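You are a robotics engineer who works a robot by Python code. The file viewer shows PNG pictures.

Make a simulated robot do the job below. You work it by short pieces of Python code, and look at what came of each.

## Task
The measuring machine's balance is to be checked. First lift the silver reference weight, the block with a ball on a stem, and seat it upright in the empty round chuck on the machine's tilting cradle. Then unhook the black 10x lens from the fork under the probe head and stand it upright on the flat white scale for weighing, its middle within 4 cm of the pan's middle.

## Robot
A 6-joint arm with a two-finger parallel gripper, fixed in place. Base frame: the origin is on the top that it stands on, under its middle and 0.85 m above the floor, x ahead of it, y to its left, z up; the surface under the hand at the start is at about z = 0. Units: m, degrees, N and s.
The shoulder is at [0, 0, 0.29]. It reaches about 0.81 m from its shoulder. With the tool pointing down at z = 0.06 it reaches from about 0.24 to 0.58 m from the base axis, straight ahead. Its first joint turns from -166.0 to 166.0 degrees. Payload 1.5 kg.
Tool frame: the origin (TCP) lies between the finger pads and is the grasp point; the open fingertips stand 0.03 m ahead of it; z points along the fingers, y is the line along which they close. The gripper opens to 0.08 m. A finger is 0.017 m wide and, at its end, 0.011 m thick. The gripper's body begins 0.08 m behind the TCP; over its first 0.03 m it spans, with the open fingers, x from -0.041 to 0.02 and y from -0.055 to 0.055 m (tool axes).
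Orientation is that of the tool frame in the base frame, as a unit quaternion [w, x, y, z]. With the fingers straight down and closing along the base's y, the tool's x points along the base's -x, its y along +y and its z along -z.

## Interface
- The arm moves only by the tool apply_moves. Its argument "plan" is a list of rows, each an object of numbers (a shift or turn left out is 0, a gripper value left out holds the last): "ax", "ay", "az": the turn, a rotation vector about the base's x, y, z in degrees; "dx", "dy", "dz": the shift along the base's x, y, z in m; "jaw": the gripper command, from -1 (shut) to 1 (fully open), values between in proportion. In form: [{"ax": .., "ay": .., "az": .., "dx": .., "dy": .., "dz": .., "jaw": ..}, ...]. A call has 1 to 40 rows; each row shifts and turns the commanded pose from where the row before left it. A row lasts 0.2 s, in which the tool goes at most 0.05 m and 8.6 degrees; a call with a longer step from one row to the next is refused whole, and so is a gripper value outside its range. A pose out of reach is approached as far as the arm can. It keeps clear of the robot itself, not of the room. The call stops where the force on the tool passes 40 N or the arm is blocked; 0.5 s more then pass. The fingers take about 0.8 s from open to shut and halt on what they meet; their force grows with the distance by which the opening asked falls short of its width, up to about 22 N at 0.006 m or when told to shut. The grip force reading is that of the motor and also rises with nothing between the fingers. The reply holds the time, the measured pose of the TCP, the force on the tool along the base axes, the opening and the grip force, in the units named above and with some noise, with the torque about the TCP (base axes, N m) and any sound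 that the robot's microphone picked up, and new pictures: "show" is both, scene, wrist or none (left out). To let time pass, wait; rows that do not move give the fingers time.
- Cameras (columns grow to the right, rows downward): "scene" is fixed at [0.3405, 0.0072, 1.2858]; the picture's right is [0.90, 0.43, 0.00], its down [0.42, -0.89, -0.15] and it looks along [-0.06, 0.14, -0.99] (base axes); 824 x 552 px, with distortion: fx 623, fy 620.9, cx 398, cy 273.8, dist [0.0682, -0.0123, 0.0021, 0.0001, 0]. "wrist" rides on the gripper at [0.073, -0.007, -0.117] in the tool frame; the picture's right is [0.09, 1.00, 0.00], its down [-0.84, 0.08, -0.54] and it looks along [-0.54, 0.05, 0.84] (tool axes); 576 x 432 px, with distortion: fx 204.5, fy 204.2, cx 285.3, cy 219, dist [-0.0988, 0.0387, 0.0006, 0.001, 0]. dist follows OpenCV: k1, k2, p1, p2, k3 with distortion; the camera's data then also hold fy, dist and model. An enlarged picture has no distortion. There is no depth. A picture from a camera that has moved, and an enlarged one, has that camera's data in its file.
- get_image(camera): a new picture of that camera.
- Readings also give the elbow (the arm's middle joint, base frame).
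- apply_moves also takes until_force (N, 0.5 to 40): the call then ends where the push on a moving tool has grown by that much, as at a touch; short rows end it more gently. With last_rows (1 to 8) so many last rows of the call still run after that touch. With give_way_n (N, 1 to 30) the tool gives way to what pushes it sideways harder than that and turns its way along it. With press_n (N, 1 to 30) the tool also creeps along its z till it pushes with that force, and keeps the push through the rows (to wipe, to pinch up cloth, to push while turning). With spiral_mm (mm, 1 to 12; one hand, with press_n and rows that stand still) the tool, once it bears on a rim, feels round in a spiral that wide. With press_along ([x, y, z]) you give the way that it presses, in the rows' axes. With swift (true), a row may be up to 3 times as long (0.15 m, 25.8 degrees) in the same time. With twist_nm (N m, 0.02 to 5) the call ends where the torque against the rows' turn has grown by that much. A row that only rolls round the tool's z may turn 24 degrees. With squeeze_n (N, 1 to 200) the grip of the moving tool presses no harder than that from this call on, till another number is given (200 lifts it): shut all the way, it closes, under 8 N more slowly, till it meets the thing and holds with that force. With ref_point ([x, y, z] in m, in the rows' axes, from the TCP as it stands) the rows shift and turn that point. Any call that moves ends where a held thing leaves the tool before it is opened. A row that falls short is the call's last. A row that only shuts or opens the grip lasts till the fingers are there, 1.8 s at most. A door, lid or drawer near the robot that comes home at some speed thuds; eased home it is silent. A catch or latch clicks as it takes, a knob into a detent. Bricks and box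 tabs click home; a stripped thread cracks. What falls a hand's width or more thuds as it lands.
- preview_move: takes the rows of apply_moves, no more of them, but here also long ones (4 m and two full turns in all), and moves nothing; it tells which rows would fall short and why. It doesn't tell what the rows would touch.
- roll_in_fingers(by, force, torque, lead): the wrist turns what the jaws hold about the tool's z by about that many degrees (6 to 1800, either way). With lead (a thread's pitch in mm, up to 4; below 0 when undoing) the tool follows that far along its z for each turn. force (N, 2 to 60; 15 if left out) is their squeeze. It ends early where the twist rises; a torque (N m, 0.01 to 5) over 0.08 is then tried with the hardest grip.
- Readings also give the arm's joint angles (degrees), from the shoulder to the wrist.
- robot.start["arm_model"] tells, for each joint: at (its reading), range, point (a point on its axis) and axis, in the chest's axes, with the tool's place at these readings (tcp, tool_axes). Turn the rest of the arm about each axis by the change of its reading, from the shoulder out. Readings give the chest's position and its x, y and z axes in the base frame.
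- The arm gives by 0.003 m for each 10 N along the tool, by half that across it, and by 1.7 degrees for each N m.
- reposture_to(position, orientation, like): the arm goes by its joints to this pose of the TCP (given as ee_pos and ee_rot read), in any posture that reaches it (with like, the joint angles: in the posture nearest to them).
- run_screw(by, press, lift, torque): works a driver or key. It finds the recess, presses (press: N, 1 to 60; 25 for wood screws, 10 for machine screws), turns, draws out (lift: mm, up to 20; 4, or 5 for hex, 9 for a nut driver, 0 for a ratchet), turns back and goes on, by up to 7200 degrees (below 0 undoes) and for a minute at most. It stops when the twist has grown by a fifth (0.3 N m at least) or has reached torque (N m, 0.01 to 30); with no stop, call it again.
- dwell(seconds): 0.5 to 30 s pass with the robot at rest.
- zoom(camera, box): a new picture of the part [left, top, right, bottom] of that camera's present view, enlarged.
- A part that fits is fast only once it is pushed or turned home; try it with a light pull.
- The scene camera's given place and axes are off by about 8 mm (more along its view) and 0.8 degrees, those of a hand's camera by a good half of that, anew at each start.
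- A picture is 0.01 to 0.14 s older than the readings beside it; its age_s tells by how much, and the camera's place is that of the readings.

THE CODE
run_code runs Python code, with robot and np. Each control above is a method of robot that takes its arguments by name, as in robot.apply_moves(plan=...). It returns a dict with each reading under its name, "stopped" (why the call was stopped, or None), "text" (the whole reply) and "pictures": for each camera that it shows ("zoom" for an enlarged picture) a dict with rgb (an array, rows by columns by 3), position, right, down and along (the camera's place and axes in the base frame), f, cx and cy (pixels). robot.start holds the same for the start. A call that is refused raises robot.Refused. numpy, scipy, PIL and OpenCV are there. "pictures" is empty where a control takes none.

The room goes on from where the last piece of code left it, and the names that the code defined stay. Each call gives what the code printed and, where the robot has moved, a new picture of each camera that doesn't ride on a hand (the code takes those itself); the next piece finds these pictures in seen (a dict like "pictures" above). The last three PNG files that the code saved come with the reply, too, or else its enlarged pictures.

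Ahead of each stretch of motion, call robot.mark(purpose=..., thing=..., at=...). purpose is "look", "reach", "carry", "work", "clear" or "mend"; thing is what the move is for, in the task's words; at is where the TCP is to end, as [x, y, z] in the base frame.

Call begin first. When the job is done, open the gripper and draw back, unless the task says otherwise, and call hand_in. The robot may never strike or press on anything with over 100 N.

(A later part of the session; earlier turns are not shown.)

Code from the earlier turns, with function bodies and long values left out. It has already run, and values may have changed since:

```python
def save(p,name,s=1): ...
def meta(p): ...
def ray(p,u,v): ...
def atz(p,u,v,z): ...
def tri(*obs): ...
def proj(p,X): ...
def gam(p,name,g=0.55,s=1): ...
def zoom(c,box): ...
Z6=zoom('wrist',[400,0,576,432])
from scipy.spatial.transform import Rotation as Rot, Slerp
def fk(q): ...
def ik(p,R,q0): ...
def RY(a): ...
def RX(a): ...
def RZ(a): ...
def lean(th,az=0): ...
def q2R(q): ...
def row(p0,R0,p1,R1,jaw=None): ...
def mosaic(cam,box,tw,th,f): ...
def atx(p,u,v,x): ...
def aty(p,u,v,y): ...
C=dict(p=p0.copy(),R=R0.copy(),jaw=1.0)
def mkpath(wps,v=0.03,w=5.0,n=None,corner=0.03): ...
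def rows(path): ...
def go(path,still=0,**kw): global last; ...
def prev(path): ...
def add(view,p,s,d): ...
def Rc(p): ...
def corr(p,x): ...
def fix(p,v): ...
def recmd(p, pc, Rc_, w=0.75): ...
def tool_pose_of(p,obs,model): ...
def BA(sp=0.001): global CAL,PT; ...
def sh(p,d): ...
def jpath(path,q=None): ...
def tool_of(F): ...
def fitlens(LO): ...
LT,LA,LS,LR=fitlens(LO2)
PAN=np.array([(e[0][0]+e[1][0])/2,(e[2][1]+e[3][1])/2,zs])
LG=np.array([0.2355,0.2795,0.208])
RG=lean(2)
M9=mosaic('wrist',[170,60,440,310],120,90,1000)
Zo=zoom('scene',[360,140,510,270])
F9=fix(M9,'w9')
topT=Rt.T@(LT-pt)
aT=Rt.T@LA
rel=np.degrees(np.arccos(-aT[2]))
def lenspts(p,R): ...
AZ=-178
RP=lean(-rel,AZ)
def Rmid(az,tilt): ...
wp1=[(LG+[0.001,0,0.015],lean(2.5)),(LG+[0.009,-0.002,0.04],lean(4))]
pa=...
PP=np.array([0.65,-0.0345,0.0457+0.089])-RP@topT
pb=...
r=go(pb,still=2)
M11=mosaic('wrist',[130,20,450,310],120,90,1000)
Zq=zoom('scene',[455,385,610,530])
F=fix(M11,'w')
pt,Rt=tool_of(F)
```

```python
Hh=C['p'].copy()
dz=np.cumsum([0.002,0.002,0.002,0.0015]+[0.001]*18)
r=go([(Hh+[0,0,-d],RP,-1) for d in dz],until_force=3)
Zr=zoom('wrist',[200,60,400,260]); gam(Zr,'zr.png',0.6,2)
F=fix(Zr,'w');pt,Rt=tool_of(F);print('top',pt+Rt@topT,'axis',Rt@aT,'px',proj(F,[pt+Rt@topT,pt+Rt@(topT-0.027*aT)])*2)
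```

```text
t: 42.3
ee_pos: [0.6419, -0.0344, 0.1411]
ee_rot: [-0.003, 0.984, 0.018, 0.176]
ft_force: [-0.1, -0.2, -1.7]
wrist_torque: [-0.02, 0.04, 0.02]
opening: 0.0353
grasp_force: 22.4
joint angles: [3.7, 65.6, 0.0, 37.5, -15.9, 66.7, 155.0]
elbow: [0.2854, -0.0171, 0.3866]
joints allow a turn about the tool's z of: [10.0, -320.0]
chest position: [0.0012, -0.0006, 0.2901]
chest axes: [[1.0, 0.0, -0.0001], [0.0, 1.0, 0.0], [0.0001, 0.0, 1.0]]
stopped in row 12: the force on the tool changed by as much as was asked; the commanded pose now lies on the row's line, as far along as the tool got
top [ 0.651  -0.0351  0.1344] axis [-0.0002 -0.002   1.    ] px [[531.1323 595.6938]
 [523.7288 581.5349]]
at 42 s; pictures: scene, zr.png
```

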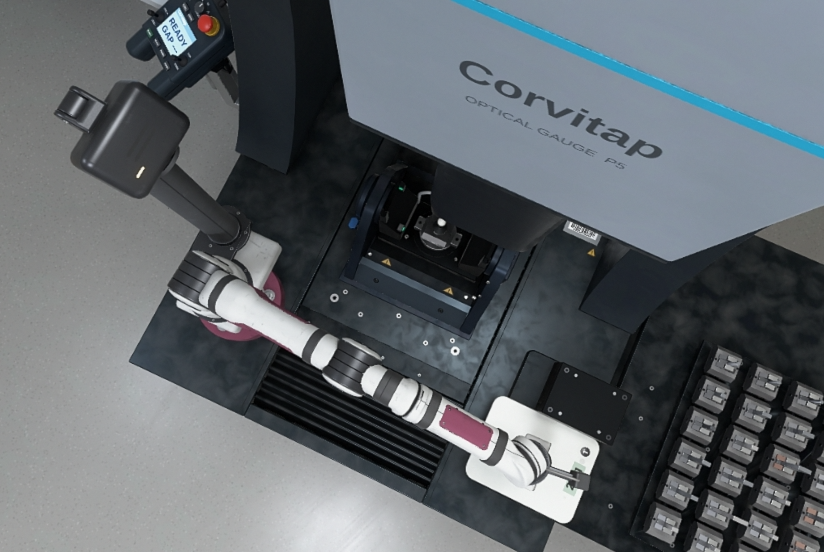

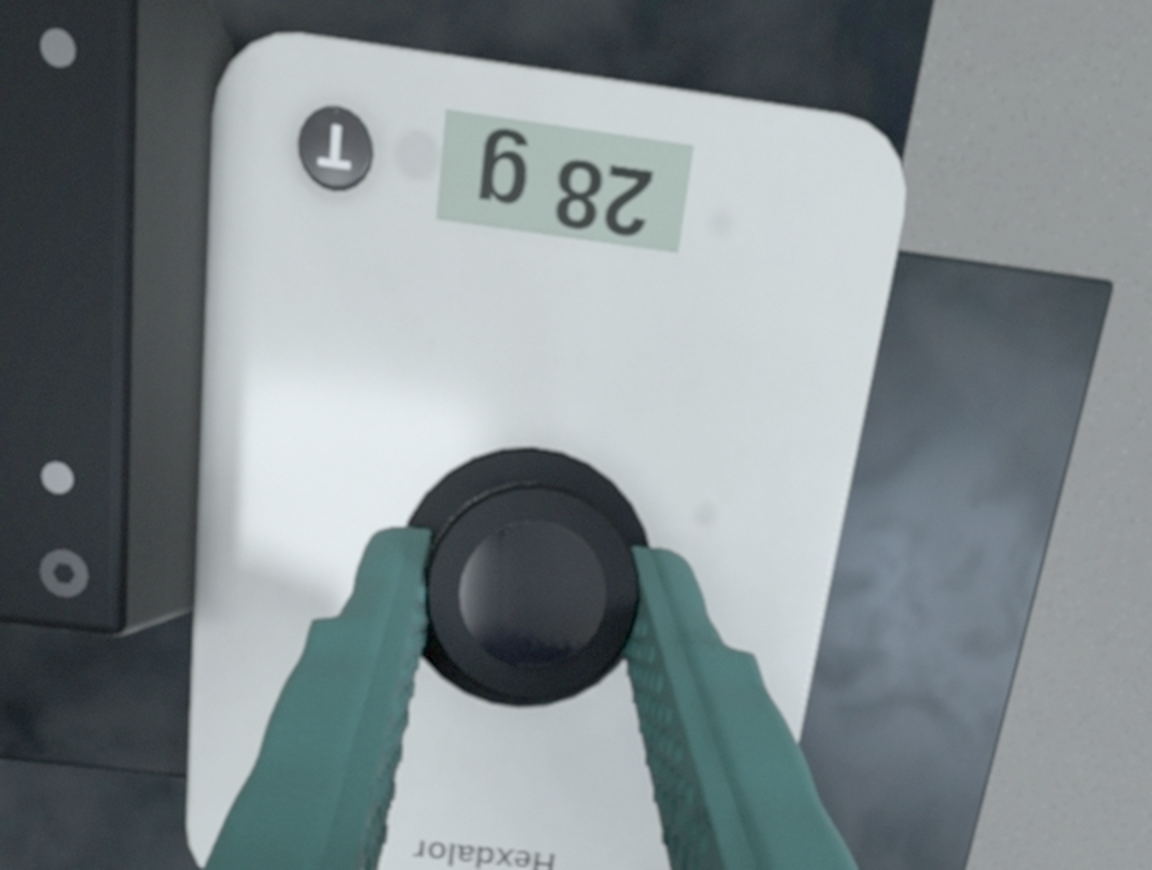

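```python
E=np.array([0.54,-0.034,0.26])
robot.mark(purpose='clear',thing='black 10x lens',at=E.tolist())
r=go([(C['p'],C['R'],1.0)])
pa=mkpath([(C['p']+[-0.022,0,0.045],C['R']),(E,C['R'])],v=0.025,corner=0.025);prev(pa)
r=go(pa,still=2)
Zs=zoom('wrist',[170,10,430,260]); gam(Zs,'zs.png',0.6,2)
Zt=zoom('scene',[455,385,610,530]); gam(Zt,'zt.png',0.6,1.5)
Zu=zoom('scene',[340,150,520,330]); gam(Zu,'zu.png',0.6,1.5)
print(proj(fix(Zt,'s'),[[0.65,-0.0345,0.1345],PAN])*1.5, proj(fix(Zu,'s'),PT['qball'])*1.5)
print(proj(fix(Zs,'w'),[[0.65,-0.0345,0.1345],[0.65,-0.0345,0.0457]])*2)
```

```text
t: 43.1
ee_pos: [0.6417, -0.0346, 0.1413]
ee_rot: [-0.002, 0.984, 0.018, 0.176]
ft_force: [-0.1, 0.1, 0.6]
mean force: [-0.03, 0.22, -0.78]
wrist_torque: [-0.02, 0.0, -0.01]
opening: 0.08
grasp_force: 0.0
joint angles: [3.8, 65.4, 0.0, 37.7, -15.8, 66.5, 155.1]
elbow: [0.2826, -0.0195, 0.3892]
joints allow a turn about the tool's z of: [10.0, -320.0]
chest position: [0.0012, -0.0006, 0.2901]
chest axes: [[1.0, 0.0, 0.0], [0.0, 1.0, 0.0], [0.0, 0.0, 1.0]]
10 every row is in reach
t: 45.6
ee_pos: [0.5398, -0.0335, 0.2581]
ee_rot: [-0.002, 0.984, 0.018, 0.176]
ft_force: [0.3, 0.1, -1.3]
mean force: [-0.02, 0.18, 0.14]
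wrist_torque: [0.02, -0.02, 0.03]
opening: 0.08
grasp_force: 0.0
joint angles: [4.6, 32.7, 0.0, 75.0, -13.6, 61.1, 155.6]
elbow: [0.1877, -0.015, 0.5257]
joints allow a turn about the tool's z of: [10.0, -320.0]
chest position: [0.0012, -0.0006, 0.2901]
chest axes: [[1.0, 0.0, 0.0], [0.0, 1.0, 0.0], [0.0, 0.0, 1.0]]
[[656.6965 447.2139]
 [617.1125 418.2133]] [[672.2088 327.3297]]
[[559.4257 323.8721]
 [544.7379 394.2122]]
at 46 s; pictures: scene, zs.png, zt.png, zu.png
```

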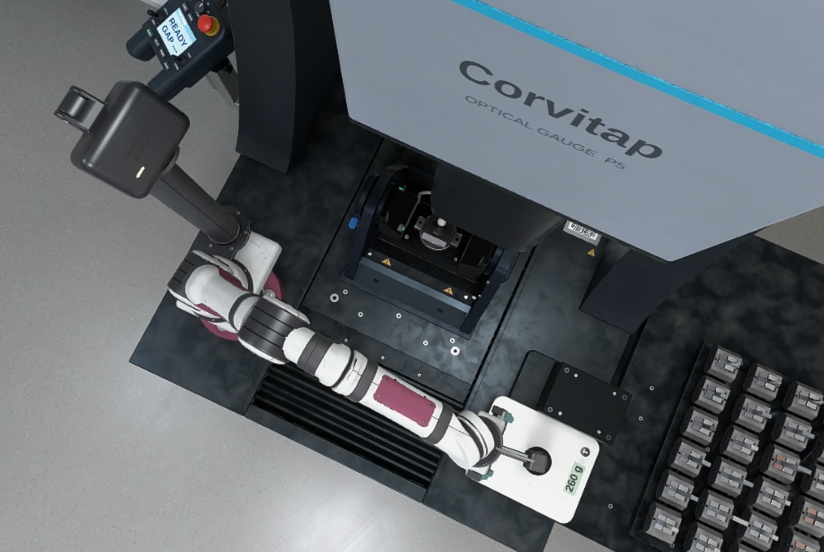

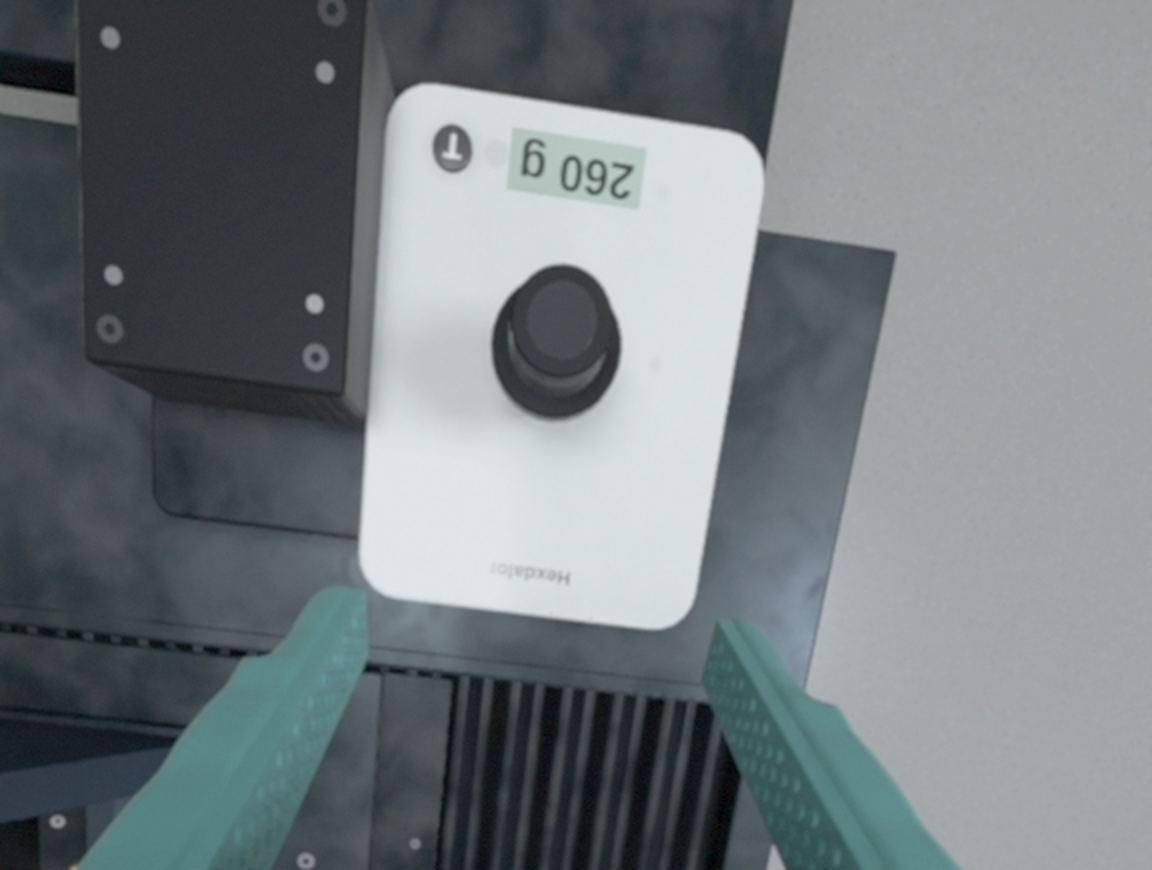

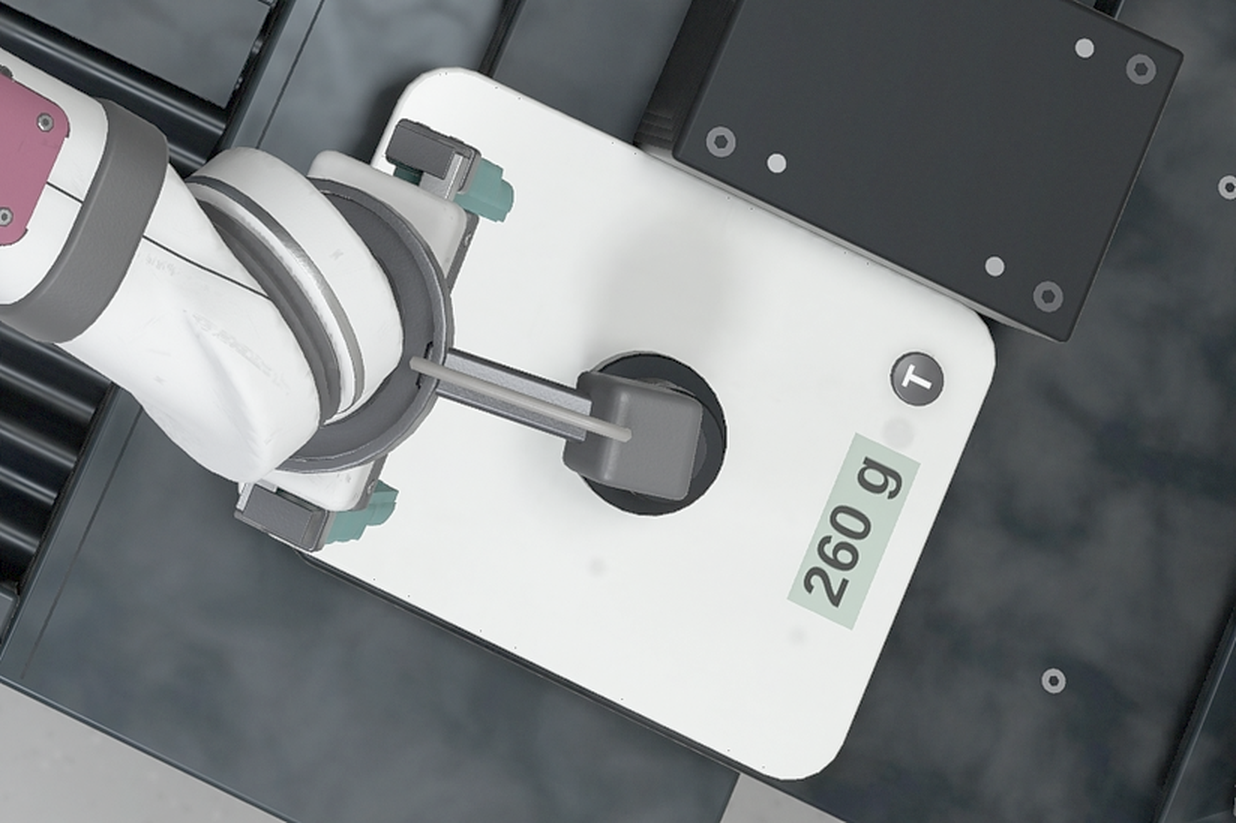

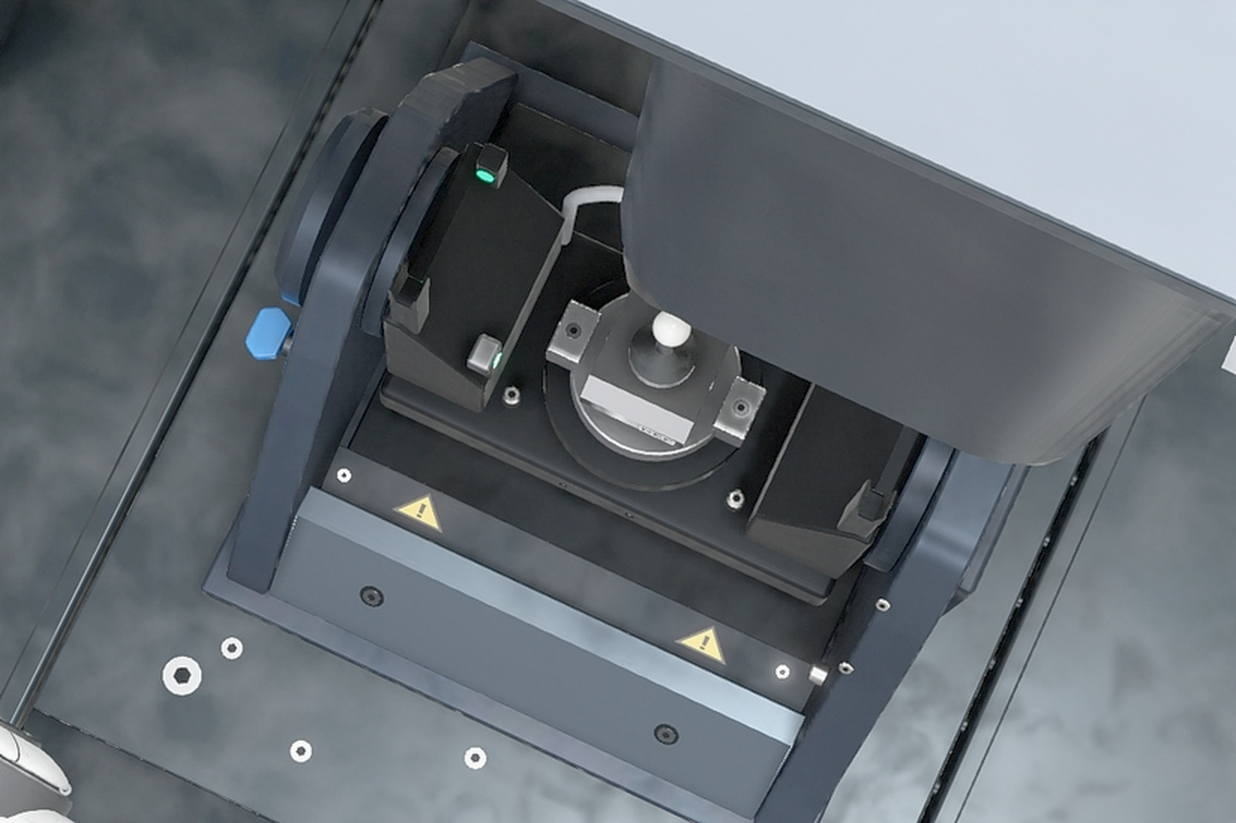

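Request:
hand_in()

```text
Handed in.
```

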